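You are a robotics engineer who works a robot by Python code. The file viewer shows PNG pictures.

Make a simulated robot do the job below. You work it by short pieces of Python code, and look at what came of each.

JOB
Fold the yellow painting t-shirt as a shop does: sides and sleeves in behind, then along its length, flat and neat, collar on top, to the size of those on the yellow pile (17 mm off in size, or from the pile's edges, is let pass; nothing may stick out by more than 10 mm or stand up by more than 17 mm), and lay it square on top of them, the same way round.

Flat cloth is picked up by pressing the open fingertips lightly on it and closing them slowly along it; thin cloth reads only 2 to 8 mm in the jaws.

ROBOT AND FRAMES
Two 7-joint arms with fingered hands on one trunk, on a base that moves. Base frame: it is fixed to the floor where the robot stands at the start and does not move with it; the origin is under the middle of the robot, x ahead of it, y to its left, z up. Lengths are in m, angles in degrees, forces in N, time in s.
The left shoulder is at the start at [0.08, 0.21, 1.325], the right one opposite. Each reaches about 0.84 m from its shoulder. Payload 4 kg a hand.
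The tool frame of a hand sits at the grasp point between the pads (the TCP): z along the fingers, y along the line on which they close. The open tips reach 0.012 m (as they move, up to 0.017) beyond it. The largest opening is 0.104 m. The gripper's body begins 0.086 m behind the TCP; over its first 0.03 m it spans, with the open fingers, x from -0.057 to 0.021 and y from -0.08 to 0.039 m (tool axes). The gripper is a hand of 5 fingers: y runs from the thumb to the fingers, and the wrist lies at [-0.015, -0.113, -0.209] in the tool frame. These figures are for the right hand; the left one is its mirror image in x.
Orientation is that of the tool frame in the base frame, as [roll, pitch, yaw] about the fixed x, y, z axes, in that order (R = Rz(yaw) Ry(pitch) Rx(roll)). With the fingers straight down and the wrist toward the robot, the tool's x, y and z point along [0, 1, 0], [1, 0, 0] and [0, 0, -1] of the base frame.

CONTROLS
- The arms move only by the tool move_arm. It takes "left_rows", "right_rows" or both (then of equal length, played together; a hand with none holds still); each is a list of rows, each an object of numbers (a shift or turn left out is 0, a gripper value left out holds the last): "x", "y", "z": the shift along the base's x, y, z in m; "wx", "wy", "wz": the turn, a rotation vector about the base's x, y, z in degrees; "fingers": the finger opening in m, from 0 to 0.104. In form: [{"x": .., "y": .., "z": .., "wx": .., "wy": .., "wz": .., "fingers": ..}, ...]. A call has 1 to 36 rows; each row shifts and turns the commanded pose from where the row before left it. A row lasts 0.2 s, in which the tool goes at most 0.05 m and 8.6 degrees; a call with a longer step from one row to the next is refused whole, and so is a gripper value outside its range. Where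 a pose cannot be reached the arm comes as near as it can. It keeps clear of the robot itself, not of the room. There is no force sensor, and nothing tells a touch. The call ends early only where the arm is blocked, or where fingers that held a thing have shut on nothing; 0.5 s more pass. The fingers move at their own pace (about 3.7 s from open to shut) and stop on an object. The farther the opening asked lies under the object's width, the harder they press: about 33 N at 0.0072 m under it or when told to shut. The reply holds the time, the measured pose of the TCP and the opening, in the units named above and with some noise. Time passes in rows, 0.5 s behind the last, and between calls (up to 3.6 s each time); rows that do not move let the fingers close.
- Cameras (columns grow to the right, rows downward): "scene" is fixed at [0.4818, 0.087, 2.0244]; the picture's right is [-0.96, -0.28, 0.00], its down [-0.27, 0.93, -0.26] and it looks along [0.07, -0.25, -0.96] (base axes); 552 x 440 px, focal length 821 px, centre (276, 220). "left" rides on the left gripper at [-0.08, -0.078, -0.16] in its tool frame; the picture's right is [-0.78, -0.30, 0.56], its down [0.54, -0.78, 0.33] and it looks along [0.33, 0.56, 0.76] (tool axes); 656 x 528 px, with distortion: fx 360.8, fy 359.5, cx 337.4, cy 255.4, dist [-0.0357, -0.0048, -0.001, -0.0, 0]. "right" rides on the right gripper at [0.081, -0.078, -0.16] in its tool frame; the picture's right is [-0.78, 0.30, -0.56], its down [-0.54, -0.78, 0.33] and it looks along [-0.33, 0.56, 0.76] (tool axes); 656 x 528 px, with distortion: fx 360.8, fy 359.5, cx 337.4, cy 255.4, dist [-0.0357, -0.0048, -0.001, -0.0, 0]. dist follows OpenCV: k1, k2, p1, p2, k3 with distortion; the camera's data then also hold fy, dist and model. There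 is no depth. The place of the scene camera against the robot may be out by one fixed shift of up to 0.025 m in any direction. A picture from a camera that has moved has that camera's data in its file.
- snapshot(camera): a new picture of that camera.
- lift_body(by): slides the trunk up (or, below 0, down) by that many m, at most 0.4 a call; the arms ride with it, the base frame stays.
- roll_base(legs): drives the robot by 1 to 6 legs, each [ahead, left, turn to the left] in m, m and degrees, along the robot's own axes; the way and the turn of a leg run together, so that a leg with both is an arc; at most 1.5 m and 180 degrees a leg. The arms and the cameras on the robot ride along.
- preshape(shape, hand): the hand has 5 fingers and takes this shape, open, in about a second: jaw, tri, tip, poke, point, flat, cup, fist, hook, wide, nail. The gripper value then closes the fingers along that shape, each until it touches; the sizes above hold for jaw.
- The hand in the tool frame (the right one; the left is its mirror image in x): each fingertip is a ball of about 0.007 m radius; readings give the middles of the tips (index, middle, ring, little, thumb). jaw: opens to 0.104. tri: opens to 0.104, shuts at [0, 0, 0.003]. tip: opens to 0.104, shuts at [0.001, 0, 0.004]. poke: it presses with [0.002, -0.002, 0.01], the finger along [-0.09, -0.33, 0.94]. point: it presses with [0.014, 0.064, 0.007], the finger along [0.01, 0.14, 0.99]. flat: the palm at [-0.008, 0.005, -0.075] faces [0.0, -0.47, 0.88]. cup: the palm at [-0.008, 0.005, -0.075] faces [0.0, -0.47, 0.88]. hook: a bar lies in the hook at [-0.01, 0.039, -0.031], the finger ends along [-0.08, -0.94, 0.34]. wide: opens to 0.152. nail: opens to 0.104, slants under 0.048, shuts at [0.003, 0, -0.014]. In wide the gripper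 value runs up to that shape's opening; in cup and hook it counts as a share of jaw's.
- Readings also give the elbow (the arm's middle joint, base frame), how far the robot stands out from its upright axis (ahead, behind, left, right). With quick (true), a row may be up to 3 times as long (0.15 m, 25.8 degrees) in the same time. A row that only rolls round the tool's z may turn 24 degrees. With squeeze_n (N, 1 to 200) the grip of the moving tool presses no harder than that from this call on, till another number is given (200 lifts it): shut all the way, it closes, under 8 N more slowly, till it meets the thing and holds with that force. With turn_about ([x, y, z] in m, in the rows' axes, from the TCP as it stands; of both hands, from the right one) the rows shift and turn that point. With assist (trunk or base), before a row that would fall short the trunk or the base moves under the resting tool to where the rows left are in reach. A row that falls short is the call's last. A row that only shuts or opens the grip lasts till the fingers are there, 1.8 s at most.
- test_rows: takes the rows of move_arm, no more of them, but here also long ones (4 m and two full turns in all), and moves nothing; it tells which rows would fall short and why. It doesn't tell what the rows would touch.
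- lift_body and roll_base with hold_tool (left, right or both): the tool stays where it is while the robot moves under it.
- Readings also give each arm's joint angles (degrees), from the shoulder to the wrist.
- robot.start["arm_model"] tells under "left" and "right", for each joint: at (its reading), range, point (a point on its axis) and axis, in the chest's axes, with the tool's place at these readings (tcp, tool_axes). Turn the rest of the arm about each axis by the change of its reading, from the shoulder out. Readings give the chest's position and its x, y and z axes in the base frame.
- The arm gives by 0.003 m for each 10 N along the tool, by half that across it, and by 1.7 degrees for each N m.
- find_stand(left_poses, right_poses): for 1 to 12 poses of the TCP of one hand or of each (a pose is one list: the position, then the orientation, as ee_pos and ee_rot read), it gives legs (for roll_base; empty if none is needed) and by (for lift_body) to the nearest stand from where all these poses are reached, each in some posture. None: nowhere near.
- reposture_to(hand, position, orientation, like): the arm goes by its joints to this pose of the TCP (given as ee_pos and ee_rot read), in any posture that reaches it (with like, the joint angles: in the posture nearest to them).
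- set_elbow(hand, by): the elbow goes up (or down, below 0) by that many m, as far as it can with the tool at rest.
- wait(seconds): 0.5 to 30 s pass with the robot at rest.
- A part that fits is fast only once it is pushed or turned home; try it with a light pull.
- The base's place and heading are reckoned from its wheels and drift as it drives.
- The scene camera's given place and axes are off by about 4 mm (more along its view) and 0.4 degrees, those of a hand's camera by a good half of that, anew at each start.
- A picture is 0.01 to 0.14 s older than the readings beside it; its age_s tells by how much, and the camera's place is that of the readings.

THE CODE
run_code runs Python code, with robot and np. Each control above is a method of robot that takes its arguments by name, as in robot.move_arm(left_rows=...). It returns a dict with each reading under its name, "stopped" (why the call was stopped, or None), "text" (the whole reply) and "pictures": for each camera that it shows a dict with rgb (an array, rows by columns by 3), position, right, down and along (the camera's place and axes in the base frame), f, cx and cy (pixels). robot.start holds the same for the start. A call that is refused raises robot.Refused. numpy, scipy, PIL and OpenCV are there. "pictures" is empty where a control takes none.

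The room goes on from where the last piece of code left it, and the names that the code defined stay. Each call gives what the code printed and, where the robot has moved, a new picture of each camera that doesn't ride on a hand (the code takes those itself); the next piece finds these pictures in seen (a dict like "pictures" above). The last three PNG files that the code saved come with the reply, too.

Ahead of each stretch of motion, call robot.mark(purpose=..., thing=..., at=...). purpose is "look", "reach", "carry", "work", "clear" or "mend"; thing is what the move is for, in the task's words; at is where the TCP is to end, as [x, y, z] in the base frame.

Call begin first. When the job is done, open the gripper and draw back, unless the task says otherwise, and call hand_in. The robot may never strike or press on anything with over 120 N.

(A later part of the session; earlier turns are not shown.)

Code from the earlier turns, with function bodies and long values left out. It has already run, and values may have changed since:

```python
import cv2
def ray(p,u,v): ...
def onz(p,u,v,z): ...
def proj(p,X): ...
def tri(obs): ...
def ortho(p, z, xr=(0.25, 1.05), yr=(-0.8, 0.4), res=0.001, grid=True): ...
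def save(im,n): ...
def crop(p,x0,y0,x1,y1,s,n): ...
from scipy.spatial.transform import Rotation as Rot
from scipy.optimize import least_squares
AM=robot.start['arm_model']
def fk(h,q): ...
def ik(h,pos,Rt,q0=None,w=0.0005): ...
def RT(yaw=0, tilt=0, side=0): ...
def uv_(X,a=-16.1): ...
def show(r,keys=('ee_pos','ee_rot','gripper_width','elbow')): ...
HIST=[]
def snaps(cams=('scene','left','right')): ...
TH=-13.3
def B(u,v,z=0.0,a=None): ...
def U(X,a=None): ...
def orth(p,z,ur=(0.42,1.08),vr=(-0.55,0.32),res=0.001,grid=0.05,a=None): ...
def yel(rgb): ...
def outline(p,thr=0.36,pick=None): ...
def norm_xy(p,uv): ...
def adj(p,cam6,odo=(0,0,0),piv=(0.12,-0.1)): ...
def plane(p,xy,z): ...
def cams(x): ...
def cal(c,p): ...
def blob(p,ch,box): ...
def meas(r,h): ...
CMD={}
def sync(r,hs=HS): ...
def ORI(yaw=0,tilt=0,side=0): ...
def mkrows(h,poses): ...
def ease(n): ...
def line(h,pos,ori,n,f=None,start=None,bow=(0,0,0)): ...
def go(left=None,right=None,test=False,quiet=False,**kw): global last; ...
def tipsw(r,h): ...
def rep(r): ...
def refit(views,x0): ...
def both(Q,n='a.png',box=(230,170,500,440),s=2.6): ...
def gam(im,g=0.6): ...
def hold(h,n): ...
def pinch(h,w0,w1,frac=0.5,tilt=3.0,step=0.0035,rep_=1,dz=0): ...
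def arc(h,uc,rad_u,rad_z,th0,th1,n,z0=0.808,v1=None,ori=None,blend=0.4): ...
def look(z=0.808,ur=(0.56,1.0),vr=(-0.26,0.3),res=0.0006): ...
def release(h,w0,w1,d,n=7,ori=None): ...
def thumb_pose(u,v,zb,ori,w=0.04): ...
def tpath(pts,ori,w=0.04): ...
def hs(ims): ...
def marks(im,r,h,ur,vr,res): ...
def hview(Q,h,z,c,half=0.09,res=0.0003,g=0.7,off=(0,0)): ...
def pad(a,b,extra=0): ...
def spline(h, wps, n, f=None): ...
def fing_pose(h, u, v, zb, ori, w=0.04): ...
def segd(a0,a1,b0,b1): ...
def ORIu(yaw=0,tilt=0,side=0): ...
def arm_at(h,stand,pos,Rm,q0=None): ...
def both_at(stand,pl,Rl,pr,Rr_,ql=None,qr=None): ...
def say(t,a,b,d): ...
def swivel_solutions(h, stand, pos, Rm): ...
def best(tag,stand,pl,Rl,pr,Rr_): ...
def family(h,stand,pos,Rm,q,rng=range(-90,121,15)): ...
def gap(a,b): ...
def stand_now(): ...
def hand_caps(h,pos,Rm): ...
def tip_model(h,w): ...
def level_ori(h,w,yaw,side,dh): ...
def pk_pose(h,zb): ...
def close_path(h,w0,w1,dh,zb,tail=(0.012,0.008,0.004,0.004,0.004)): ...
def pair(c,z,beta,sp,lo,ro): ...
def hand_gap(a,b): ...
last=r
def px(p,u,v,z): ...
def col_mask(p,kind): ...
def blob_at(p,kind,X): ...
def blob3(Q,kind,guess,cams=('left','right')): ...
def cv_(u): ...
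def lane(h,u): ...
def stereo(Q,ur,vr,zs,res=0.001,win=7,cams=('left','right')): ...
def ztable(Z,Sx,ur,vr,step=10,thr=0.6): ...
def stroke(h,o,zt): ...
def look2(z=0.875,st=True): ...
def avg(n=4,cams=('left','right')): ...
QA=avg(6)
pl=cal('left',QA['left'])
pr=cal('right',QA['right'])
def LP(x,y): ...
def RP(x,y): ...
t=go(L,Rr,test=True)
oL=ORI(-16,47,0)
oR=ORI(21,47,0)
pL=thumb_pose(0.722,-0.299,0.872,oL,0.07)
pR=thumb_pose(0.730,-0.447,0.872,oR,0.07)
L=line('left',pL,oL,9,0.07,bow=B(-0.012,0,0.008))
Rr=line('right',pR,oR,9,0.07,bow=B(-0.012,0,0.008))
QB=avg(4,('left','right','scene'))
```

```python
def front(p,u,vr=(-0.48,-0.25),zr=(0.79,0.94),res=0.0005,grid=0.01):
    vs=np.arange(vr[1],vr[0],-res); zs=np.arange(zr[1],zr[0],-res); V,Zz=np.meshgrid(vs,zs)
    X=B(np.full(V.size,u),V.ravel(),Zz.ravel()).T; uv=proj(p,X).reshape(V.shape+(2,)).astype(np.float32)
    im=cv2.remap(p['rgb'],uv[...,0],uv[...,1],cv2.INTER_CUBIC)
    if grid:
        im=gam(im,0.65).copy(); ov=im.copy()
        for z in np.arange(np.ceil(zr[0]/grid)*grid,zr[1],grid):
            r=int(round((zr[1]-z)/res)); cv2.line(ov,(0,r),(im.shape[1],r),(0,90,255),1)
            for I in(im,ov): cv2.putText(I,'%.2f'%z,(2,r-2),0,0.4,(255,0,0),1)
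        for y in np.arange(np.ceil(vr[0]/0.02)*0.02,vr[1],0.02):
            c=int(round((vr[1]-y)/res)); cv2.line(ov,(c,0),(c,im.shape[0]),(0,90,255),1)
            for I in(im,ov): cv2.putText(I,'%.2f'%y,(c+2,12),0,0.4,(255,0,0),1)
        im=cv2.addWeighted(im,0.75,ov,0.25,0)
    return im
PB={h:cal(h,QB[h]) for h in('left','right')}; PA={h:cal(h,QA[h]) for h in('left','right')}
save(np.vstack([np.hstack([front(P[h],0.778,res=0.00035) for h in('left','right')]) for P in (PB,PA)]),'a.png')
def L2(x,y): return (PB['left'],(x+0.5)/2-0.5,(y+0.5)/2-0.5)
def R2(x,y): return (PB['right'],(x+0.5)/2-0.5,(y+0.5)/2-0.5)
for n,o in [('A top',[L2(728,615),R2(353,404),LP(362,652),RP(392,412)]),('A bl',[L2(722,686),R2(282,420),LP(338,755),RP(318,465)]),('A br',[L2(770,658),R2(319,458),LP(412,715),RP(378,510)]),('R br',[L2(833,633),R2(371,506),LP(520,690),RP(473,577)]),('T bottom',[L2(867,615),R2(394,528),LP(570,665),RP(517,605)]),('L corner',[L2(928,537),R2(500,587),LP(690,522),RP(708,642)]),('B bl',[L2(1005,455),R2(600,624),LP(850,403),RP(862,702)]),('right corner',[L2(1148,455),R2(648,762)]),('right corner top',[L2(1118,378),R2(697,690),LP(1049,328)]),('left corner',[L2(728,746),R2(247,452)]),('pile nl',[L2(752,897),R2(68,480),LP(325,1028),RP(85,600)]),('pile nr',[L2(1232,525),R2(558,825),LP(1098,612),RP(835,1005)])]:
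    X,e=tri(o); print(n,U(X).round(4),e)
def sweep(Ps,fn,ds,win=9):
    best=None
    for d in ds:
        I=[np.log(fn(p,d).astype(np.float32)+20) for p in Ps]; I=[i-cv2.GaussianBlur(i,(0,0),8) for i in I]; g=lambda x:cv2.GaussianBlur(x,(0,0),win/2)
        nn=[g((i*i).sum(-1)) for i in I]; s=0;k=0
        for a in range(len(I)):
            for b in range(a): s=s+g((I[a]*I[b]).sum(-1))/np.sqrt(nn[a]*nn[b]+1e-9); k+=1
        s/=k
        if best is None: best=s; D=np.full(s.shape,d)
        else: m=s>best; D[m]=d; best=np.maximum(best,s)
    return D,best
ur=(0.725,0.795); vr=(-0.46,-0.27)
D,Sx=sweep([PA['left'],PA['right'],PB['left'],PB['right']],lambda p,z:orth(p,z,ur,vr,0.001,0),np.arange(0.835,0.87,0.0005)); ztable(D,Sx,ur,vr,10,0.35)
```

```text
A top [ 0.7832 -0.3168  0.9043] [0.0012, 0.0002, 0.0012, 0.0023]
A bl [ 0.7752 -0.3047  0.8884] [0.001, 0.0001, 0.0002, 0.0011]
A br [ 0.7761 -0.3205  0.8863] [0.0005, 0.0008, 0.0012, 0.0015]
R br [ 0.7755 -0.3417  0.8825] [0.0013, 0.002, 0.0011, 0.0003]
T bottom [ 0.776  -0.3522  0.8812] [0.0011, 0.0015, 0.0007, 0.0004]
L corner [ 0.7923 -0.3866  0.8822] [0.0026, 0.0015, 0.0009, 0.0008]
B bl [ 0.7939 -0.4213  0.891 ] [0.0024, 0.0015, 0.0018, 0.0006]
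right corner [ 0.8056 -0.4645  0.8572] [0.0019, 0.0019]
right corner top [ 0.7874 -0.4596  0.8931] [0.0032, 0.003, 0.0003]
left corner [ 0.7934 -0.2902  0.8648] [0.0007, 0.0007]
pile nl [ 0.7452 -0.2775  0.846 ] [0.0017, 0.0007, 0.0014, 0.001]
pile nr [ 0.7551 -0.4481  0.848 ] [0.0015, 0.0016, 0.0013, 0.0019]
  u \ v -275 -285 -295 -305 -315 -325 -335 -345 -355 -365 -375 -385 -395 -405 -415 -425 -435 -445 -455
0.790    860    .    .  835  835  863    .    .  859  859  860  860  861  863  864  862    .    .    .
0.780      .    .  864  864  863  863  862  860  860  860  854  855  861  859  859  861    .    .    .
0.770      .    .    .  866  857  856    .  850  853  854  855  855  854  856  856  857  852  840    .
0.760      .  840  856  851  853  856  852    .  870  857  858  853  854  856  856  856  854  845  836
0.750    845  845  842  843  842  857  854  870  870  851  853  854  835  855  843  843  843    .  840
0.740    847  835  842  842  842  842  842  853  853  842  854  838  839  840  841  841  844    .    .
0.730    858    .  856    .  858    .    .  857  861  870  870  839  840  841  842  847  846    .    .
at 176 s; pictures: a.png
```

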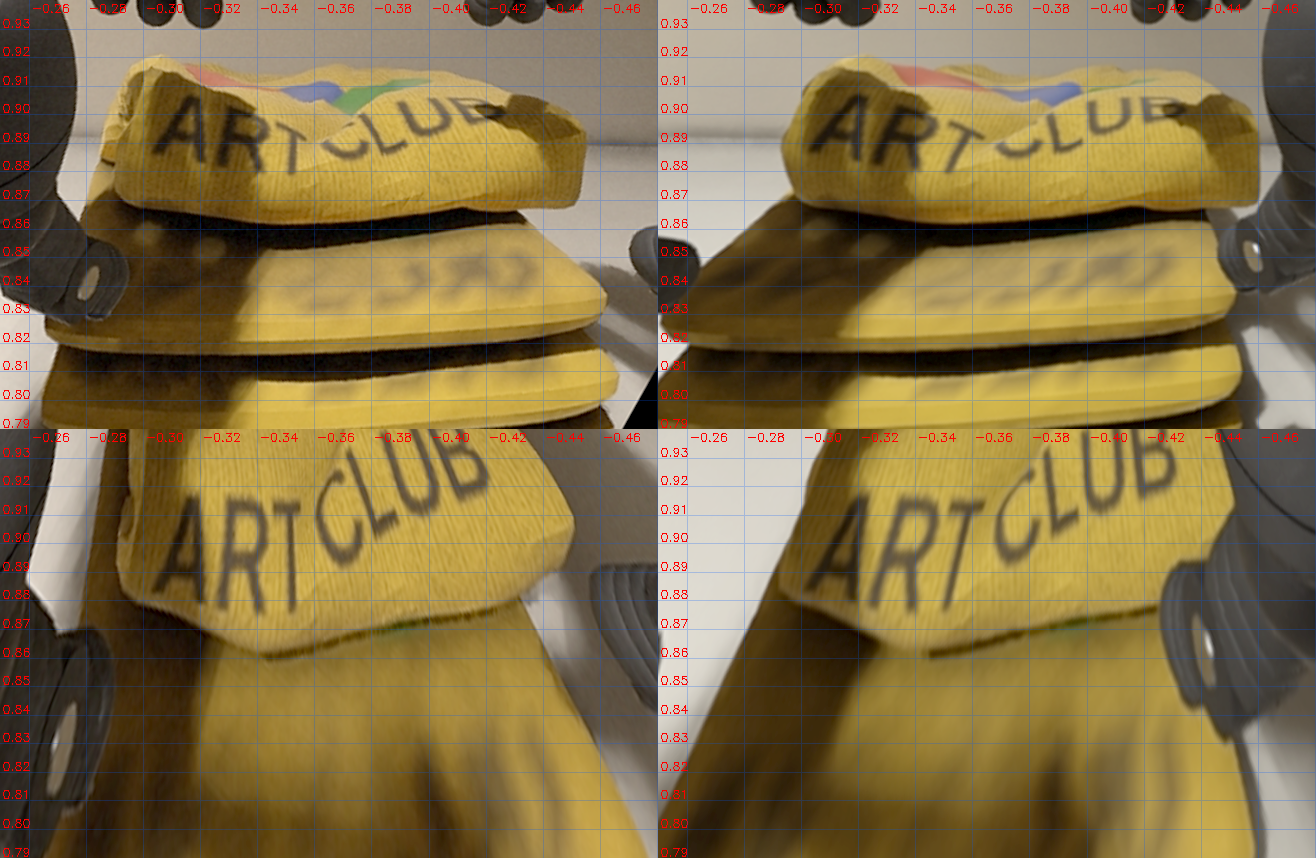

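```python
S=dict(HIST[56]['scene']); S['rgb']=((HIST[55]['scene']['rgb'].astype(np.float32)+HIST[56]['scene']['rgb'])/2).astype(np.uint8)
save(hs([gam(orth(cal('scene',s),0.865,(0.73,0.96),(-0.35,-0.23),0.00025,0.02),0.65) for s in (S,QB['scene'])]),'a.png')
save(hs([gam(cv2.resize(QB['left']['rgb'][280:400,305:405],None,fx=7,fy=7,interpolation=cv2.INTER_CUBIC),0.6),gam(cv2.resize(QA['left']['rgb'][265:385,315:415],None,fx=7,fy=7,interpolation=cv2.INTER_CUBIC),0.55)]),'b.png')
X,e=tri([L2(752,835),R2(45,398)]); print('left thumb IP disc',U(X).round(4),e)
p,o=np.array(last['left_ee_pos']),Rot.from_euler('xyz',last['left_ee_rot'],degrees=True); print('tool',o.inv().apply(X-p).round(4),'tip',U(p+o.apply(last['left_fingertips'][4])).round(4))
X,e=tri([L2(1302,404),R2(606,806)]); print('right thumb IP disc',U(X).round(4),e)
p,o=np.array(last['right_ee_pos']),Rot.from_euler('xyz',last['right_ee_rot'],degrees=True); print('tool',o.inv().apply(X-p).round(4),'tip',U(p+o.apply(last['right_fingertips'][4])).round(4))
# wall corner on the table
for o in (L2(1268,285),R2(935,905)): print('wall corner',U(onz(*o,0.801)).round(3))
for o in (R2(985,1050),L2(1310,283)): print('side wall foot',U(onz(*o,0.801)).round(3))
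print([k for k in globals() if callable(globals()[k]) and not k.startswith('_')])
```

```text
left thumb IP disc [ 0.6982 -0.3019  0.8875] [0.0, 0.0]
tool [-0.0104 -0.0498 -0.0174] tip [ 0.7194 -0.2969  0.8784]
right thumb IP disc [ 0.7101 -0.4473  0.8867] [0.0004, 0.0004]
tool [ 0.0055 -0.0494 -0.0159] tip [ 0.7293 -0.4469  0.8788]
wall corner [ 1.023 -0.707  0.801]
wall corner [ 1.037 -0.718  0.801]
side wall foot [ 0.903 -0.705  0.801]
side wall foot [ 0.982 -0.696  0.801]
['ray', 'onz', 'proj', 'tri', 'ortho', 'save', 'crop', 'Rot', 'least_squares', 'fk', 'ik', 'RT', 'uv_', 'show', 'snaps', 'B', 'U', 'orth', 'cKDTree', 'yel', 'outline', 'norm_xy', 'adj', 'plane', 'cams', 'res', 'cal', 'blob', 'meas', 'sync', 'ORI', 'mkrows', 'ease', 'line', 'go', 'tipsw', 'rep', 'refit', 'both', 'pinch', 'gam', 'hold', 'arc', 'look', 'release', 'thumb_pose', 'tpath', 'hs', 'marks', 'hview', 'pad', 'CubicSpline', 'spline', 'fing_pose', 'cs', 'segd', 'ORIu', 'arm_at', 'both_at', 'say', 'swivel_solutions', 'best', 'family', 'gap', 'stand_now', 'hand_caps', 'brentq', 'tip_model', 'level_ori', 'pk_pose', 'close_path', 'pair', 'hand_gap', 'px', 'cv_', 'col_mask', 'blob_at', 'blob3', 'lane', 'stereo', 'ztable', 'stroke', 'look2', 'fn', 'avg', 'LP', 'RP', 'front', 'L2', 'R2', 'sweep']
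at 176 s; pictures: a.png, b.png
```

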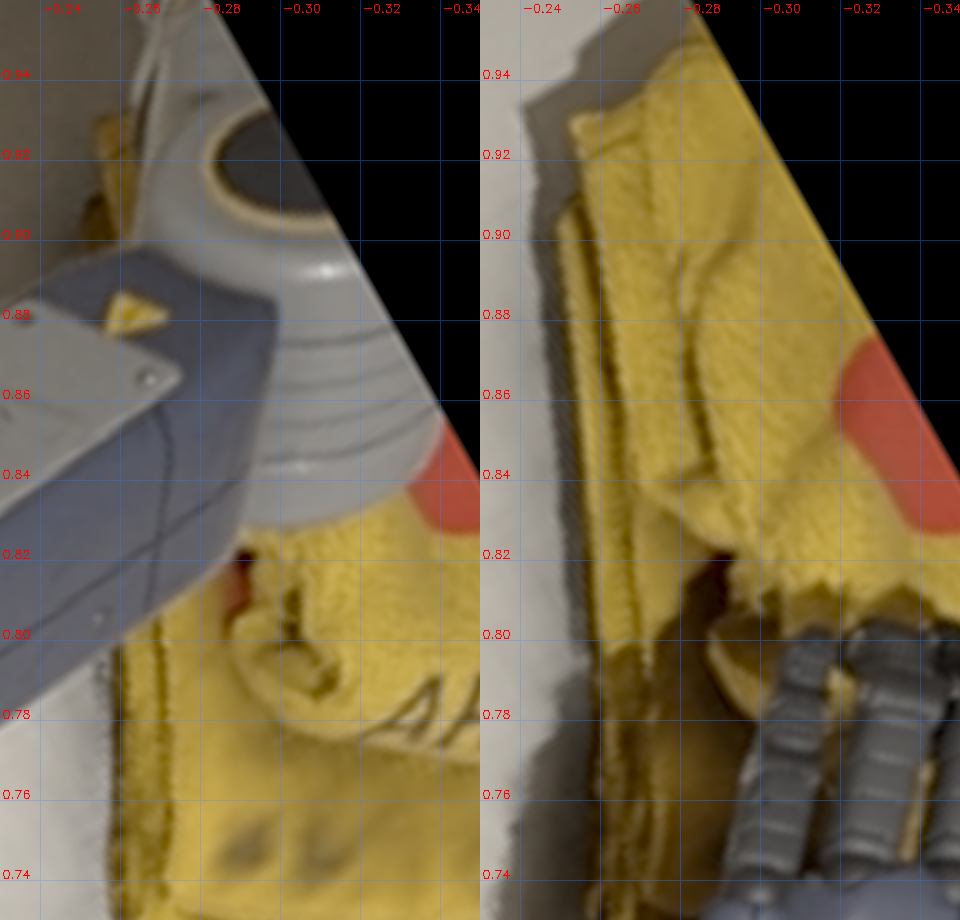

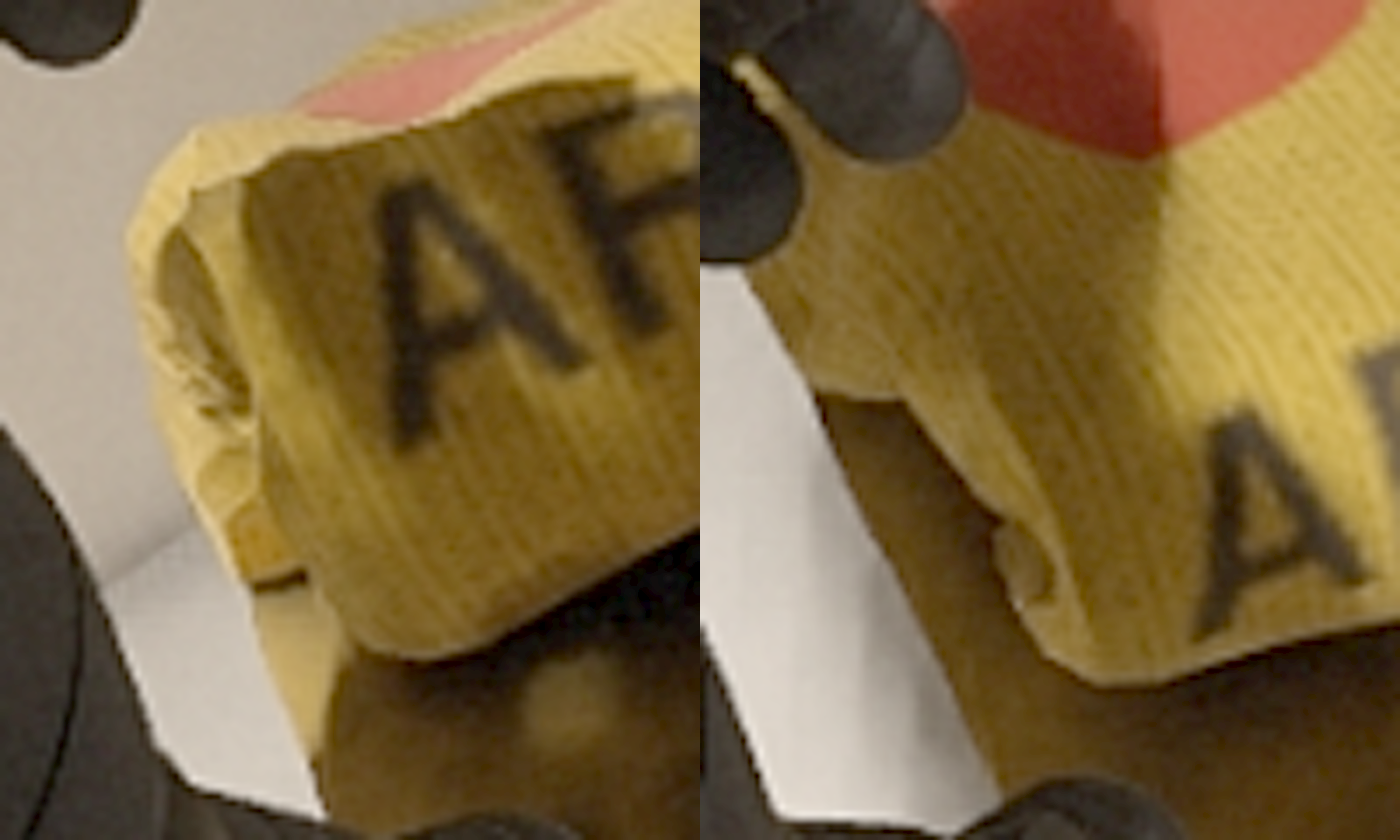

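```python
print({h:U(CMD[h][0]).round(4) for h in CMD})
p,o=np.array(last['left_ee_pos']),Rot.from_euler('xyz',last['left_ee_rot'],degrees=True)
for n,a,b in (('DIP',(655,480),(435,283)),('PIP',(605,435),(435,200))):
    X,e=tri([L2(*a),R2(*b)]); print(n,o.inv().apply(X-p).round(4),e)
ims=[gam(orth(P_,0.801,(0.45,1.12),(-0.80,-0.40),0.001,0.05),0.7) for P_ in (cal('left',HIST[50]['left']),cal('left',HIST[51]['left']),PA['left'],PB['right'])]
save(hs(ims),'a.png')
for h in('left','right'): print(h,[j['range'] for j in robot.start['arm_model'][h]['joints']] if 'joints' in robot.start['arm_model'][h] else robot.start['arm_model'][h], last[h+'_joint angles'])
```

```text
{'left': array([ 0.7476, -0.3063,  0.9119]), 'right': array([ 0.7548, -0.4375,  0.9119])}
DIP [-0.0143  0.0458 -0.0089] [0.0002, 0.0002]
PIP [-0.0181  0.0448 -0.0363] [0.0001, 0.0001]
left {'at': [-49.41, 43.25, 49.71, 111.75, -30.1, -98.43, -18.95], 'range': [[-107.0, 107.0], [-66.0, 124.0], [-147.0, 147.0], [2.0, 147.0], [-164.0, 164.0], [-115.0, 115.0], [-172.0, 172.0]], 'point': [[0.0773, 0.2112, 0.0701], [0.0775, 0.2111, 0.0001], [0.1177, 0.1643, -0.0654], [0.1939, 0.0521, -0.2269], [0.242, 0.0916, -0.1512], [0.3759, 0.1574, -0.012], [0.4182, 0.1574, -0.0678]], 'axis': [[-0.0019, 0.0009, 1.0], [-0.7594, -0.6506, -0.0009], [-0.4472, 0.521, 0.7271], [-0.1306, -0.8422, 0.5231], [-0.6561, -0.3221, -0.6824], [0.2597, -0.9455, 0.1966], [-0.6048, -0.0006, 0.7964]], 'slides': [False, False, False, False, False, False, False], 'tcp': [0.4902, 0.1425, -0.2208], 'tool_axes': [[-0.0012, 1.0, -0.0002], [1.0, 0.0012, 0.0037], [0.0037, -0.0002, -1.0]]} [2.2, 36.8, -104.8, 75.4, -49.1, -80.5, 109.9]
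right {'at': [78.88, 34.55, -77.1, 139.12, 29.48, -102.84, 25.93], 'range': [[-107.0, 107.0], [-66.0, 124.0], [-147.0, 147.0], [2.0, 147.0], [-164.0, 164.0], [-115.0, 115.0], [-172.0, 172.0]], 'point': [[0.0773, -0.2088, 0.0704], [0.0775, -0.2089, 0.0004], [0.0874, -0.259, -0.0736], [0.0909, -0.3762, -0.249], [0.1287, -0.3281, -0.1724], [0.244, -0.2411, -0.0283], [0.2863, -0.2412, -0.0841]], 'axis': [[0.0019, -0.0009, -1.0], [-0.9812, -0.1928, -0.0017], [0.1109, -0.5572, -0.8229], [-0.0654, -0.8303, 0.5534], [0.5652, 0.4262, 0.7063], [0.3478, -0.8995, 0.2645], [0.6038, -0.0009, -0.7972]], 'slides': [False, False, False, False, False, False, False], 'tcp': [0.358, -0.2263, -0.2373], 'tool_axes': [[0.0009, 1.0, -0.0005], [1.0, -0.0009, 0.0024], [0.0024, -0.0005, -1.0]]} [54.1, -3.1, -20.3, 83.5, 87.5, -61.6, -97.6]
at 176 s; pictures: a.png
```

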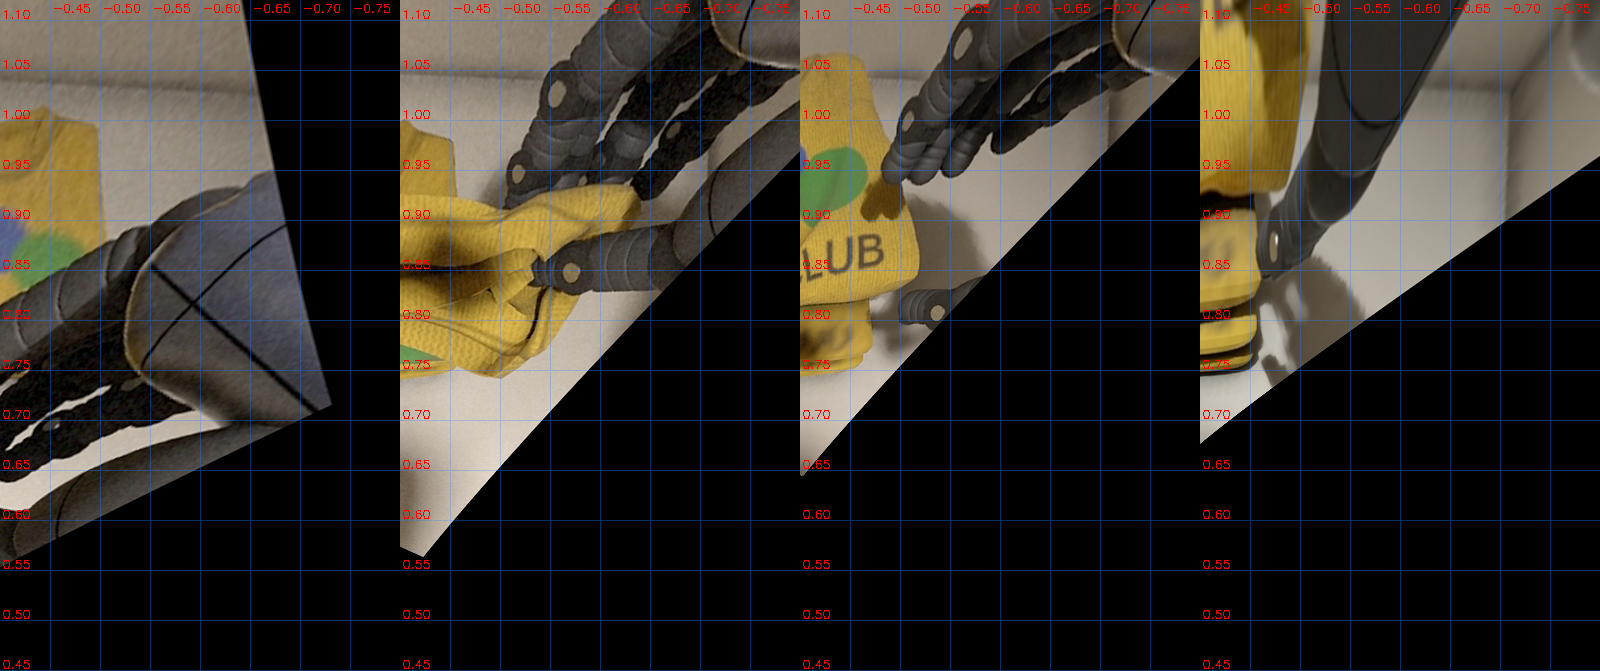

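```python
def idx_pose(h,u,v,zc,ori,w):
    sx=1 if h=='right' else -1
    return B(u,v,zc)-ori.apply([0.006*sx,w/2+0.007,0.004])
def tips_at(h,p,o,w):
    sx=1 if h=='right' else -1
    T=np.array([[0.006*sx,w/2+0.007,0.004],[-0.011*sx,w/2+0.007,0.004],[-0.028*sx,w/2+0.008,0.0005],[-0.043*sx,w/2+0.009,-0.013],[0,-w/2-0.008,0.003]])
    return np.array([U(p+o.apply(t)) for t in T])
def simarm(h,poses):
    st=stand_now(); Rz=Rot.from_euler('z',st[2],degrees=True).as_matrix(); o=np.array([st[0],st[1],st[3]]); q=np.array(last[h+'_joint angles'],float)
    lo,hi=np.array(AM[h]['range']).T; out=[]
    for P_ in poses:
        pc=Rz.T@(U(P_[0])-o); Rc=Rz.T@(Rot.from_euler('z',-TH,degrees=True)*P_[1]).as_matrix(); q0=q.copy()
        def f(q):
            p,R_,pts=fk(h,q); return np.r_[(p-pc)*200,Rot.from_matrix(R_@Rc.T).as_rotvec()*40,(q-q0)*0.003]
        q=least_squares(f,np.clip(q,lo+1.1,hi-1.1),bounds=(lo+1,hi-1)).x; W=fk(h,q)[2]@Rz.T+o
        out.append((q.round(0),W[3].round(3),W[5].round(3)))
    return out
oL=ORI(-82,52,0); oR=ORI(-20,0,50); wL=0.08; wR=0.09
pL=thumb_pose(0.822,-0.247,0.867,oL,wL); pR=idx_pose('right',0.835,-0.487,0.878,oR,wR)
mL=ORI(-50,50,0); mR=ORI(2,24,24)
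L=spline('left',[(tuple(U(thumb_pose(0.755,-0.252,0.876,mL,0.075))),mL),(tuple(U(pL)),oL)],14,wL)
Rr=spline('right',[(tuple(U(idx_pose('right',0.80,-0.478,0.925,mR,0.08))),mR),(tuple(U(pR)),oR)],14,wR)
for i,(a,b) in enumerate(zip(L,Rr)):
    tl=tips_at('left',a[0],a[1],wL); tr=tips_at('right',b[0],b[1],wR)
    print(i,'Lth',tl[4].round(3),'Lidx',tl[0].round(3),'| Ridx',tr[0].round(3),'Rring',tr[2].round(3),'Rth',tr[4].round(3),round(hand_gap(a,b),3))
for h,ps in(('left',L),('right',Rr)):
    s=simarm(h,ps); print(h); [print('  ',x) for x in s[3::5]]
t=go(L,Rr,test=True)
```

```text
0 Lth [ 0.72  -0.293  0.876] Lidx [ 0.78  -0.32   0.945] | Ridx [ 0.79  -0.424  0.946] Rring [ 0.8   -0.457  0.948] Rth [ 0.721 -0.454  0.872] 0.061
1 Lth [ 0.723 -0.287  0.876] Lidx [ 0.781 -0.317  0.946] | Ridx [ 0.791 -0.433  0.945] Rring [ 0.801 -0.465  0.946] Rth [ 0.719 -0.459  0.874] 0.087
2 Lth [ 0.727 -0.279  0.878] Lidx [ 0.781 -0.314  0.947] | Ridx [ 0.793 -0.442  0.944] Rring [ 0.802 -0.475  0.943] Rth [ 0.716 -0.466  0.876] 0.118
3 Lth [ 0.731 -0.271  0.879] Lidx [ 0.782 -0.31   0.949] | Ridx [ 0.795 -0.452  0.941] Rring [ 0.804 -0.485  0.938] Rth [ 0.713 -0.473  0.878] 0.154
4 Lth [ 0.737 -0.263  0.88 ] Lidx [ 0.784 -0.307  0.951] | Ridx [ 0.797 -0.462  0.938] Rring [ 0.806 -0.495  0.933] Rth [ 0.711 -0.479  0.88 ] 0.184
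5 Lth [ 0.745 -0.256  0.88 ] Lidx [ 0.786 -0.304  0.952] | Ridx [ 0.801 -0.471  0.933] Rring [ 0.808 -0.504  0.926] Rth [ 0.71  -0.484  0.882] 0.201
6 Lth [ 0.754 -0.25   0.88 ] Lidx [ 0.789 -0.302  0.953] | Ridx [ 0.805 -0.478  0.927] Rring [ 0.811 -0.51   0.918] Rth [ 0.71  -0.487  0.883] 0.214
7 Lth [ 0.764 -0.247  0.88 ] Lidx [ 0.793 -0.301  0.953] | Ridx [ 0.809 -0.484  0.921] Rring [ 0.813 -0.516  0.908] Rth [ 0.711 -0.485  0.882] 0.224
8 Lth [ 0.775 -0.245  0.879] Lidx [ 0.799 -0.301  0.952] | Ridx [ 0.815 -0.488  0.913] Rring [ 0.816 -0.518  0.898] Rth [ 0.715 -0.48   0.881] 0.23
9 Lth [ 0.787 -0.244  0.878] Lidx [ 0.805 -0.302  0.951] | Ridx [ 0.82  -0.489  0.905] Rring [ 0.819 -0.518  0.887] Rth [ 0.719 -0.475  0.879] 0.232
10 Lth [ 0.797 -0.244  0.877] Lidx [ 0.811 -0.303  0.95 ] | Ridx [ 0.825 -0.489  0.897] Rring [ 0.822 -0.517  0.877] Rth [ 0.723 -0.469  0.878] 0.233
11 Lth [ 0.807 -0.245  0.875] Lidx [ 0.816 -0.304  0.949] | Ridx [ 0.829 -0.489  0.889] Rring [ 0.824 -0.515  0.868] Rth [ 0.728 -0.463  0.876] 0.232
12 Lth [ 0.816 -0.246  0.874] Lidx [ 0.821 -0.305  0.948] | Ridx [ 0.832 -0.488  0.883] Rring [ 0.826 -0.512  0.86 ] Rth [ 0.732 -0.459  0.875] 0.232
13 Lth [ 0.822 -0.247  0.873] Lidx [ 0.824 -0.306  0.948] | Ridx [ 0.835 -0.487  0.878] Rring [ 0.828 -0.51   0.854] Rth [ 0.735 -0.455  0.874] 0.231
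left
   (array([  19.,   46., -123.,   83.,  -54.,  -66.,  120.]), array([0.614, 0.116, 1.101]), array([ 0.568, -0.151,  0.97 ]))
   (array([  21.,   67., -140.,   72.,  -85.,  -51.,  168.]), array([0.668, 0.132, 1.195]), array([ 0.69 , -0.057,  0.963]))
   (array([  16.,   71., -144.,   67.,  -90.,  -52.,  171.]), array([0.682, 0.106, 1.22 ]), array([ 0.727, -0.058,  0.972]))
right
   (array([ 54.,   3., -20.,  84.,  76., -63., -75.]), array([ 0.334, -0.363,  0.999]), array([ 0.557, -0.565,  1.004]))
   (array([ 52.,  13., -21.,  77.,  65., -66., -39.]), array([ 0.36 , -0.409,  1.004]), array([ 0.593, -0.599,  1.023]))
   (array([ 48.,  17., -21.,  69.,  64., -63., -16.]), array([ 0.374, -0.423,  1.008]), array([ 0.619, -0.597,  0.999]))
left hand would fall short: row 10, 11, 12, 13, 14 (row 10: joint 7 at its end (1 is at the shoulder); short by 0.005 m and 3.0 degrees; another posture of the arm reaches the last pose; with assist the robot looks for a place from which the rows are in reach)
left fingertips at the last pose, as now bent (base frame): [[0.731, -0.483, 0.944], [0.748, -0.485, 0.944], [0.765, -0.484, 0.947], [0.781, -0.475, 0.955], [0.742, -0.431, 0.878]]
right fingertips at the last pose, as now bent (base frame): [[0.692, -0.659, 0.879], [0.686, -0.669, 0.866], [0.68, -0.68, 0.855], [0.671, -0.698, 0.853], [0.618, -0.617, 0.874]]
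at 176 s; pictures: scene
```

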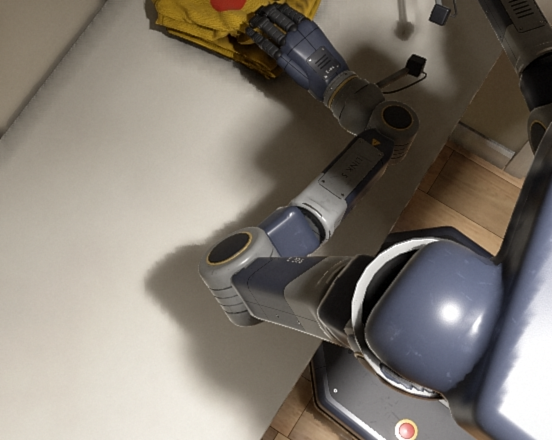

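```python
st=stand_now(); print(np.round(st,3)); Rzu=Rot.from_euler('z',-TH,degrees=True)
q0=last['left_joint angles']
for yaw,tilt,side in ((-82,52,0),(-70,50,0),(-70,42,0),(-60,45,0),(-70,48,-15),(-70,48,15)):
  o=ORI(yaw,tilt,side)
  for dH in (0,-0.08):
    print('---',yaw,tilt,side,'dH',dH)
    for (u,v) in ((0.822,-0.25),(0.825,-0.32),(0.735,-0.315)):
        p=thumb_pose(u,v,0.862,o,0.08)
        F=family('left',(st[0],st[1],st[2],st[3]+dH),U(p),(Rzu*o).as_matrix(),q0,rng=range(-135,1,15))
        print((u,v),[(int(f['q'][2]),int(f['q'][6]),int(f['q'][5]),round(float(f['elb'][2]),2)) for f in F])
```

```text
[ 0.292 -0.143 -7.8    1.3  ]
--- -82 52 0 dH 0
(0.822, -0.25) []
(0.825, -0.32) []
(0.735, -0.315) []
--- -82 52 0 dH -0.08
(0.822, -0.25) [(-131, 30, 51, 1.15), (-106, 48, 42, 1.08), (-90, 62, 42, 1.03), (-90, 63, 42, 1.03), (-75, 73, 46, 1.0), (-60, 79, 50, 0.97), (-45, 83, 55, 0.96), (-30, 85, 60, 0.95), (-15, 86, 64, 0.95), (0, 86, 68, 0.94)]
(0.825, -0.32) []
(0.735, -0.315) []
--- -70 50 0 dH 0
(0.822, -0.25) []
(0.825, -0.32) []
(0.735, -0.315) [(-134, 169, -47, 1.18), (-126, 169, -39, 1.15), (-126, 169, -39, 1.15), (-125, 169, -39, 1.15), (-125, 169, -38, 1.15), (-125, 169, -38, 1.14), (-124, 169, -38, 1.14), (-124, 169, -38, 1.14), (-124, 169, -37, 1.14), (-124, 169, -37, 1.14)]
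--- -70 50 0 dH -0.08
(0.822, -0.25) []
(0.825, -0.32) [(-119, 9, 32, 1.12), (-105, 20, 23, 1.08), (-90, 44, 19, 1.03), (-90, 45, 19, 1.03), (-79, 63, 20, 1.0), (-60, 82, 26, 0.97), (-45, 88, 31, 0.95), (-30, 90, 36, 0.95), (-15, 91, 40, 0.94), (0, 91, 44, 0.94)]
(0.735, -0.315) [(-130, 161, -40, 1.15), (-117, 160, -26, 1.08), (-108, 167, -16, 1.04), (-107, 169, -15, 1.03), (-107, 169, -15, 1.03), (-107, 169, -15, 1.03), (-107, 169, -15, 1.03), (-107, 169, -14, 1.03), (-107, 169, -14, 1.03), (-107, 169, -14, 1.03)]
--- -70 42 0 dH 0
(0.822, -0.25) [(-127, 17, 34, 1.19), (-113, 28, 27, 1.15), (-89, 61, 25, 1.08), (-89, 61, 25, 1.08), (-75, 74, 29, 1.06), (-60, 81, 34, 1.04), (-45, 84, 39, 1.02), (-30, 86, 43, 1.02), (-15, 86, 47, 1.01), (0, 86, 51, 1.01)]
(0.825, -0.32) [(-120, 17, 30, 1.17), (-106, 27, 24, 1.14), (-89, 46, 21, 1.1), (-78, 59, 22, 1.08), (-75, 63, 23, 1.07), (-60, 74, 26, 1.05), (-45, 79, 30, 1.04), (-30, 82, 34, 1.03), (-15, 83, 38, 1.03), (0, 83, 42, 1.03)]
(0.735, -0.315) [(-132, 164, -36, 1.19), (-119, 164, -24, 1.15), (-112, 169, -18, 1.12), (-112, 169, -18, 1.12), (-111, 169, -18, 1.12), (-111, 169, -17, 1.12), (-111, 169, -17, 1.12), (-111, 169, -17, 1.12), (-111, 169, -17, 1.12), (-111, 169, -17, 1.12)]
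--- -70 42 0 dH -0.08
(0.822, -0.25) [(-119, 19, 23, 1.14), (-106, 44, 16, 1.09), (-98, 69, 15, 1.06), (-91, 85, 18, 1.03), (-75, 103, 27, 0.99), (-60, 107, 34, 0.96), (-45, 107, 41, 0.95), (-30, 107, 46, 0.94), (-15, 106, 50, 0.94), (0, 104, 54, 0.93)]
(0.825, -0.32) [(-116, 13, 20, 1.13), (-102, 36, 12, 1.08), (-92, 66, 11, 1.05), (-90, 73, 12, 1.04), (-77, 97, 16, 1.01), (-60, 108, 24, 0.98), (-45, 109, 31, 0.96), (-30, 108, 36, 0.95), (-15, 107, 41, 0.95), (0, 105, 45, 0.95)]
(0.735, -0.315) [(-132, 157, -35, 1.18), (-118, 147, -21, 1.12), (-104, 128, -5, 1.04), (-99, 81, -1, 1.03), (-96, -16, -2, 1.01), (-73, -50, -21, 0.95), (-47, -57, -32, 0.93), (-30, -60, -36, 0.92), (-15, -62, -38, 0.92), (0, -64, -41, 0.92)]
--- -60 45 0 dH 0
(0.822, -0.25) []
(0.825, -0.32) [(-120, 169, -32, 1.16), (-119, 169, -31, 1.16), (-118, 169, -31, 1.16), (-117, 169, -30, 1.15), (-116, 169, -29, 1.15), (-115, 169, -29, 1.15), (-114, 169, -28, 1.15), (-113, 169, -28, 1.14), (-113, 169, -27, 1.14), (-112, 169, -27, 1.14)]
(0.735, -0.315) [(-129, 147, -42, 1.17), (-115, 141, -28, 1.11), (-105, 141, -18, 1.07), (-96, 151, -10, 1.04), (-91, 169, -7, 1.03), (-91, 169, -7, 1.03), (-91, 169, -7, 1.03), (-91, 169, -7, 1.03), (-91, 169, -7, 1.03), (-91, 169, -7, 1.03)]
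--- -60 45 0 dH -0.08
(0.822, -0.25) [(-110, -13, 15, 1.08), (-101, 3, 8, 1.04), (-93, 70, 5, 1.01), (-90, 88, 7, 1.0), (-77, 109, 15, 0.97), (-60, 112, 24, 0.94), (-45, 111, 30, 0.93), (-30, 109, 34, 0.93), (-15, 108, 38, 0.93), (0, 106, 41, 0.93)]
(0.825, -0.32) [(-133, 164, -37, 1.18), (-118, 156, -26, 1.13), (-103, 150, -14, 1.07), (-90, 156, -4, 1.02), (-86, 169, -2, 1.01), (-86, 169, -2, 1.01), (-86, 169, -2, 1.01), (-86, 169, -2, 1.01), (-86, 169, -2, 1.01), (-86, 169, -2, 1.01)]
(0.735, -0.315) [(-129, 139, -43, 1.15), (-117, 125, -30, 1.09), (-105, 104, -17, 1.02), (-97, 77, -10, 0.99), (-81, -12, -10, 0.94), (-60, -43, -18, 0.93), (-45, -49, -21, 0.92), (-30, -53, -23, 0.92), (-15, -56, -25, 0.92), (0, -58, -26, 0.92)]
--- -70 48 -15 dH 0
(0.822, -0.25) []
(0.825, -0.32) [(-134, 47, 56, 1.17), (-113, 52, 52, 1.15), (-89, 58, 50, 1.11), (-81, 61, 50, 1.1), (-75, 63, 50, 1.1), (-60, 67, 52, 1.08), (-45, 70, 53, 1.07), (-30, 72, 56, 1.06), (-15, 74, 58, 1.06), (0, 75, 61, 1.06)]
(0.735, -0.315) [(-125, 27, 42, 1.16), (-103, 46, 34, 1.1), (-89, 59, 34, 1.07), (-87, 62, 35, 1.06), (-75, 71, 37, 1.04), (-60, 77, 42, 1.03), (-45, 81, 46, 1.02), (-30, 83, 49, 1.01), (-15, 84, 52, 1.01), (0, 85, 56, 1.01)]
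--- -70 48 -15 dH -0.08
(0.822, -0.25) [(-134, 43, 51, 1.17), (-119, 51, 45, 1.13), (-104, 63, 41, 1.08), (-90, 75, 42, 1.04), (-75, 85, 45, 1.01), (-60, 91, 50, 0.98), (-45, 95, 55, 0.97), (-30, 97, 59, 0.96), (-15, 98, 64, 0.95), (0, 98, 68, 0.95)]
(0.825, -0.32) [(-131, 44, 47, 1.15), (-112, 53, 40, 1.11), (-89, 70, 38, 1.05), (-82, 75, 38, 1.04), (-75, 79, 39, 1.02), (-60, 87, 43, 1.0), (-45, 91, 47, 0.98), (-30, 94, 51, 0.97), (-15, 95, 55, 0.97), (0, 95, 60, 0.96)]
(0.735, -0.315) [(-119, 28, 31, 1.12), (-108, 45, 25, 1.07), (-93, 74, 24, 1.02), (-90, 79, 25, 1.0), (-76, 94, 31, 0.97), (-60, 101, 39, 0.95), (-45, 103, 44, 0.94), (-30, 104, 48, 0.93), (-15, 104, 52, 0.93), (0, 103, 56, 0.93)]
--- -70 48 15 dH 0
(0.822, -0.25) [(-133, 158, -45, 1.18), (-119, 160, -33, 1.13), (-108, 167, -25, 1.1), (-106, 169, -24, 1.09), (-106, 169, -24, 1.09), (-106, 169, -24, 1.09), (-106, 169, -24, 1.09), (-106, 169, -24, 1.09), (-105, 169, -24, 1.09), (-105, 169, -24, 1.09)]
(0.825, -0.32) [(-134, 157, -46, 1.19), (-119, 155, -37, 1.15), (-105, 157, -28, 1.11), (-90, 167, -20, 1.07), (-87, 169, -19, 1.07), (-87, 169, -19, 1.07), (-87, 169, -19, 1.07), (-87, 169, -19, 1.07), (-86, 169, -19, 1.07), (-86, 169, -19, 1.07)]
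(0.735, -0.315) [(-131, 136, -51, 1.16), (-118, 131, -37, 1.11), (-108, 131, -25, 1.07), (-94, 149, -13, 1.03), (-87, 169, -10, 1.02), (-87, 169, -10, 1.02), (-87, 169, -10, 1.02), (-87, 169, -10, 1.02), (-87, 169, -10, 1.02), (-87, 169, -10, 1.02)]
--- -70 48 15 dH -0.08
(0.822, -0.25) [(-104, -27, 14, 1.04), (-93, 17, 6, 0.99), (-89, 48, 6, 0.98), (-88, 60, 7, 0.98), (-80, 83, 11, 0.96), (-60, 92, 22, 0.93), (-45, 92, 27, 0.93), (-30, 92, 30, 0.92), (-15, 91, 33, 0.92), (0, 90, 36, 0.92)]
(0.825, -0.32) [(-134, 150, -45, 1.17), (-119, 142, -33, 1.12), (-102, 135, -19, 1.05), (-90, 136, -9, 1.01), (-79, 164, -3, 0.98), (-79, 169, -3, 0.98), (-79, 169, -3, 0.98), (-79, 169, -3, 0.98), (-79, 169, -3, 0.98), (-79, 169, -3, 0.98)]
(0.735, -0.315) [(-131, 129, -52, 1.15), (-117, 115, -36, 1.07), (-105, 100, -20, 1.0), (-93, 69, -7, 0.95), (-86, 12, -4, 0.94), (-61, -64, -12, 0.92), (-45, -70, -15, 0.92), (-30, -72, -17, 0.92), (-15, -74, -18, 0.92), (0, -76, -19, 0.92)]
at 176 s; pictures: none, as the robot has not moved
```

```python
def tw(u,v,zc,o,w=0.08): return (tuple(U(thumb_pose(u,v,zc-0.007,o,w))),o)
oL=ORI(-86,45,0)
n=20
L=spline('left',[tw(0.715,-0.255,0.895,ORI(-38,24,0)),tw(0.755,-0.215,0.905,ORI(-66,10,0)),tw(0.805,-0.222,0.892,ORI(-86,22,0)),tw(0.822,-0.247,0.874,oL)],n,wL)
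Rr=spline('right',[(tuple(U(idx_pose('right',0.80,-0.478,0.925,mR,0.08))),mR),(tuple(U(pR)),oR)],n,wR)
s=simarm('left',L)
for i,a in enumerate(L):
    tl=tips_at('left',a[0],a[1],wL); print(i,'th',tl[4].round(3),'idx',tl[0].round(3),'ring',tl[2].round(3),s[i][0],s[i][1])
rows=mkrows('left',L); print(max(np.linalg.norm([r['wx'],r['wy'],r['wz']]) for r in rows))
L2_=line('left',thumb_pose(0.825,-0.32,0.861,oL,wL),oL,4,start=L[-1]); L3_=line('left',thumb_pose(0.735,-0.315,0.861,oL,wL),oL,5,start=L2_[-1])
R2_=line('right',idx_pose('right',0.835,-0.438,0.873,oR,wR),oR,4,start=Rr[-1]); R3_=line('right',idx_pose('right',0.745,-0.44,0.873,oR,wR),oR,5,start=R2_[-1])
print(simarm('left',L+L2_+L3_)[-6::5]); print(simarm('right',Rr+R2_+R3_)[-6::5]); print(min(hand_gap(a,b) for a,b in zip(L+L2_+L3_,Rr+R2_+R3_)))
t=go(L+L2_+L3_,Rr+R2_+R3_,test=True)
```

```text
0 th [ 0.717 -0.293  0.877] idx [ 0.779 -0.321  0.943] ring [ 0.789 -0.288  0.946] [   5.   38. -106.   78.  -46.  -77.  108.] [0.587 0.066 1.067]
1 th [ 0.715 -0.287  0.88 ] idx [ 0.779 -0.32   0.941] ring [ 0.79  -0.288  0.945] [  10.   40. -109.   82.  -43.  -74.  105.] [0.594 0.08  1.074]
2 th [ 0.713 -0.281  0.883] idx [ 0.779 -0.319  0.94 ] ring [ 0.792 -0.288  0.944] [  14.   43. -111.   86.  -38.  -69.  101.] [0.602 0.095 1.084]
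3 th [ 0.712 -0.273  0.886] idx [ 0.779 -0.318  0.938] ring [ 0.794 -0.287  0.942] [  17.   46. -112.   90.  -32.  -64.   98.] [0.613 0.11  1.098]
4 th [ 0.712 -0.264  0.891] idx [ 0.779 -0.316  0.935] ring [ 0.797 -0.287  0.939] [  20.   51. -113.   92.  -23.  -58.   94.] [0.625 0.124 1.117]
5 th [ 0.715 -0.254  0.895] idx [ 0.779 -0.313  0.932] ring [ 0.8   -0.286  0.936] [  22.   57. -114.   94.  -13.  -51.   90.] [0.64  0.136 1.143]
6 th [ 0.721 -0.242  0.898] idx [ 0.78 -0.31  0.93] ring [ 0.804 -0.286  0.934] [  23.   64. -117.   94.   -5.  -42.   86.] [0.655 0.145 1.174]
7 th [ 0.73  -0.231  0.9  ] idx [ 0.781 -0.307  0.927] ring [ 0.808 -0.286  0.931] [  23.   71. -120.   92.    3.  -32.   84.] [0.671 0.146 1.214]
8 th [ 0.741 -0.221  0.903] idx [ 0.784 -0.304  0.924] ring [ 0.813 -0.286  0.928] [  20.   80. -125.   89.   11.  -21.   83.] [0.685 0.133 1.259]
9 th [ 0.755 -0.214  0.905] idx [ 0.787 -0.302  0.92 ] ring [ 0.819 -0.289  0.924] [  15.   88. -132.   84.   16.   -8.   84.] [0.693 0.106 1.303]
10 th [ 0.768 -0.213  0.902] idx [ 0.793 -0.302  0.922] ring [ 0.825 -0.292  0.925] [  18.   85. -130.   80.   12.    1.   80.] [0.69  0.121 1.287]
11 th [ 0.781 -0.214  0.898] idx [ 0.798 -0.304  0.924] ring [ 0.831 -0.296  0.927] [  19.   82. -128.   74.   10.    9.   77.] [0.687 0.129 1.272]
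12 th [ 0.794 -0.217  0.895] idx [ 0.802 -0.307  0.925] ring [ 0.836 -0.302  0.928] [  19.   80. -126.   68.    8.   18.   73.] [0.685 0.129 1.257]
13 th [ 0.804 -0.221  0.892] idx [ 0.805 -0.31   0.926] ring [ 0.839 -0.307  0.93 ] [  18.   77. -125.   62.    7.   27.   70.] [0.684 0.126 1.244]
14 th [ 0.81  -0.226  0.887] idx [ 0.81  -0.312  0.929] ring [ 0.844 -0.309  0.933] [  20.   73. -121.   59.    7.   31.   65.] [0.676 0.133 1.22 ]
15 th [ 0.814 -0.231  0.884] idx [ 0.813 -0.313  0.932] ring [ 0.847 -0.31   0.936] [  21.   68. -118.   55.    8.   35.   61.] [0.668 0.136 1.198]
16 th [ 0.817 -0.236  0.88 ] idx [ 0.816 -0.314  0.935] ring [ 0.85  -0.31   0.938] [  21.   65. -115.   52.    8.   39.   57.] [0.661 0.136 1.181]
17 th [ 0.819 -0.24   0.877] idx [ 0.818 -0.314  0.937] ring [ 0.852 -0.31   0.94 ] [  21.   62. -113.   49.    9.   43.   54.] [0.655 0.134 1.166]
18 th [ 0.821 -0.243  0.875] idx [ 0.82  -0.314  0.939] ring [ 0.853 -0.31   0.942] [  20.   60. -111.   45.   10.   47.   52.] [0.65  0.13  1.155]
19 th [ 0.822 -0.246  0.873] idx [ 0.821 -0.315  0.94 ] ring [ 0.855 -0.31   0.943] [  19.   58. -109.   43.   11.   50.   50.] [0.646 0.125 1.146]
8.011596356006464
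[(array([   3.,   57., -103.,   30.,   14.,   49.,   50.]), array([0.651, 0.055, 1.139]), array([ 0.826, -0.122,  0.971])), (array([  19.,   52., -107.,   59.,   12.,   32.,   41.]), array([0.627, 0.121, 1.118]), array([ 0.736, -0.117,  0.971]))]
[(array([ 45.,  11., -23.,  74.,  61., -58., -13.]), array([ 0.359, -0.398,  1.002]), array([ 0.619, -0.548,  0.994])), (array([ 54.,  -3., -16.,  87.,  58., -71., -22.]), array([ 0.32 , -0.334,  1.001]), array([ 0.529, -0.55 ,  0.994]))]
0.05533542606985097
every row is in reach
left fingertips at the last pose, as now bent (base frame): [[0.626, -0.536, 0.931], [0.642, -0.539, 0.931], [0.66, -0.539, 0.934], [0.676, -0.533, 0.943], [0.641, -0.477, 0.871]]
right fingertips at the last pose, as now bent (base frame): [[0.614, -0.592, 0.873], [0.609, -0.602, 0.86], [0.603, -0.614, 0.849], [0.594, -0.631, 0.848], [0.541, -0.551, 0.869]]
at 176 s; pictures: scene
```

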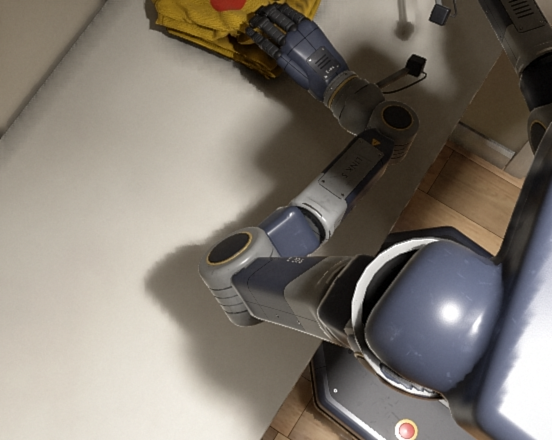

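```python
L=spline('left',[tw(0.715,-0.255,0.903,ORI(-38,24,0)),tw(0.755,-0.215,0.919,ORI(-66,10,0)),tw(0.805,-0.222,0.901,ORI(-86,22,0)),tw(0.822,-0.247,0.874,oL)],n,wL)
t=go(L,Rr,test=True)
if 'every row is in reach' in t['text']:
    robot.mark(purpose="mend",thing="curled-under fold end of the yellow t-shirt",at=[float(x) for x in L[-1][0]])
    r=go(L,Rr)
    print(r['left_joint angles'],r['right_joint angles'])
    QC=avg(4,('left','right','scene'))
    save(gam(cv2.resize(QC['left']['rgb'],None,fx=2,fy=2,interpolation=cv2.INTER_CUBIC),0.65),'a.png')
    save(gam(cv2.resize(QC['right']['rgb'],None,fx=2,fy=2,interpolation=cv2.INTER_CUBIC),0.65),'b.png')
    save(gam(cv2.resize(QC['scene']['rgb'][0:130,120:380],None,fx=5,fy=5,interpolation=cv2.INTER_CUBIC),0.7),'c.png')
```

```text
every row is in reach
left fingertips at the last pose, as now bent (base frame): [[0.726, -0.49, 0.937], [0.743, -0.493, 0.937], [0.76, -0.494, 0.94], [0.776, -0.487, 0.95], [0.742, -0.431, 0.877]]
right fingertips at the last pose, as now bent (base frame): [[0.691, -0.659, 0.878], [0.686, -0.669, 0.865], [0.68, -0.68, 0.854], [0.67, -0.698, 0.853], [0.618, -0.617, 0.874]]
stopped None t 180.6 out [0.6, 0.27, 0.38, 0.46] chest z 1.2993
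  left uvz [ 0.8232 -0.2763  0.9098] err mm [-1.   1.8  0.3] rot err [-0.1  0.1 -0.2] w 0.0806 elb [0.65 0.13 1.16]
     tips [[-0.0062, 0.047, 0.0039], [0.0114, 0.0466, 0.0043], [0.0286, 0.0475, -0.0004], [0.0429, 0.0472, -0.0141], [0.0008, -0.0478, 0.0034]] low [0.9333 0.9328 0.9367 0.9461 0.8665]
  right uvz [ 0.7836 -0.4743  0.876 ] err mm [-0.1  1.4  0. ] rot err [-0.1  0.1 -0.1] w 0.091 elb [ 0.37 -0.42  1.01]
     tips [[0.0055, 0.0521, 0.0044], [-0.0106, 0.0515, 0.0038], [-0.0276, 0.0525, 0.0011], [-0.0417, 0.0495, -0.0163], [0.0004, -0.0535, 0.0034]] low [0.8704 0.8584 0.8472 0.8476 0.8671]
[19.1, 60.5, -114.7, 44.0, 18.5, 50.3, 46.9] [49.1, 16.3, -22.6, 69.9, 63.9, -62.5, -15.6]
at 181 s; pictures: scene, a.png, b.png, c.png
```

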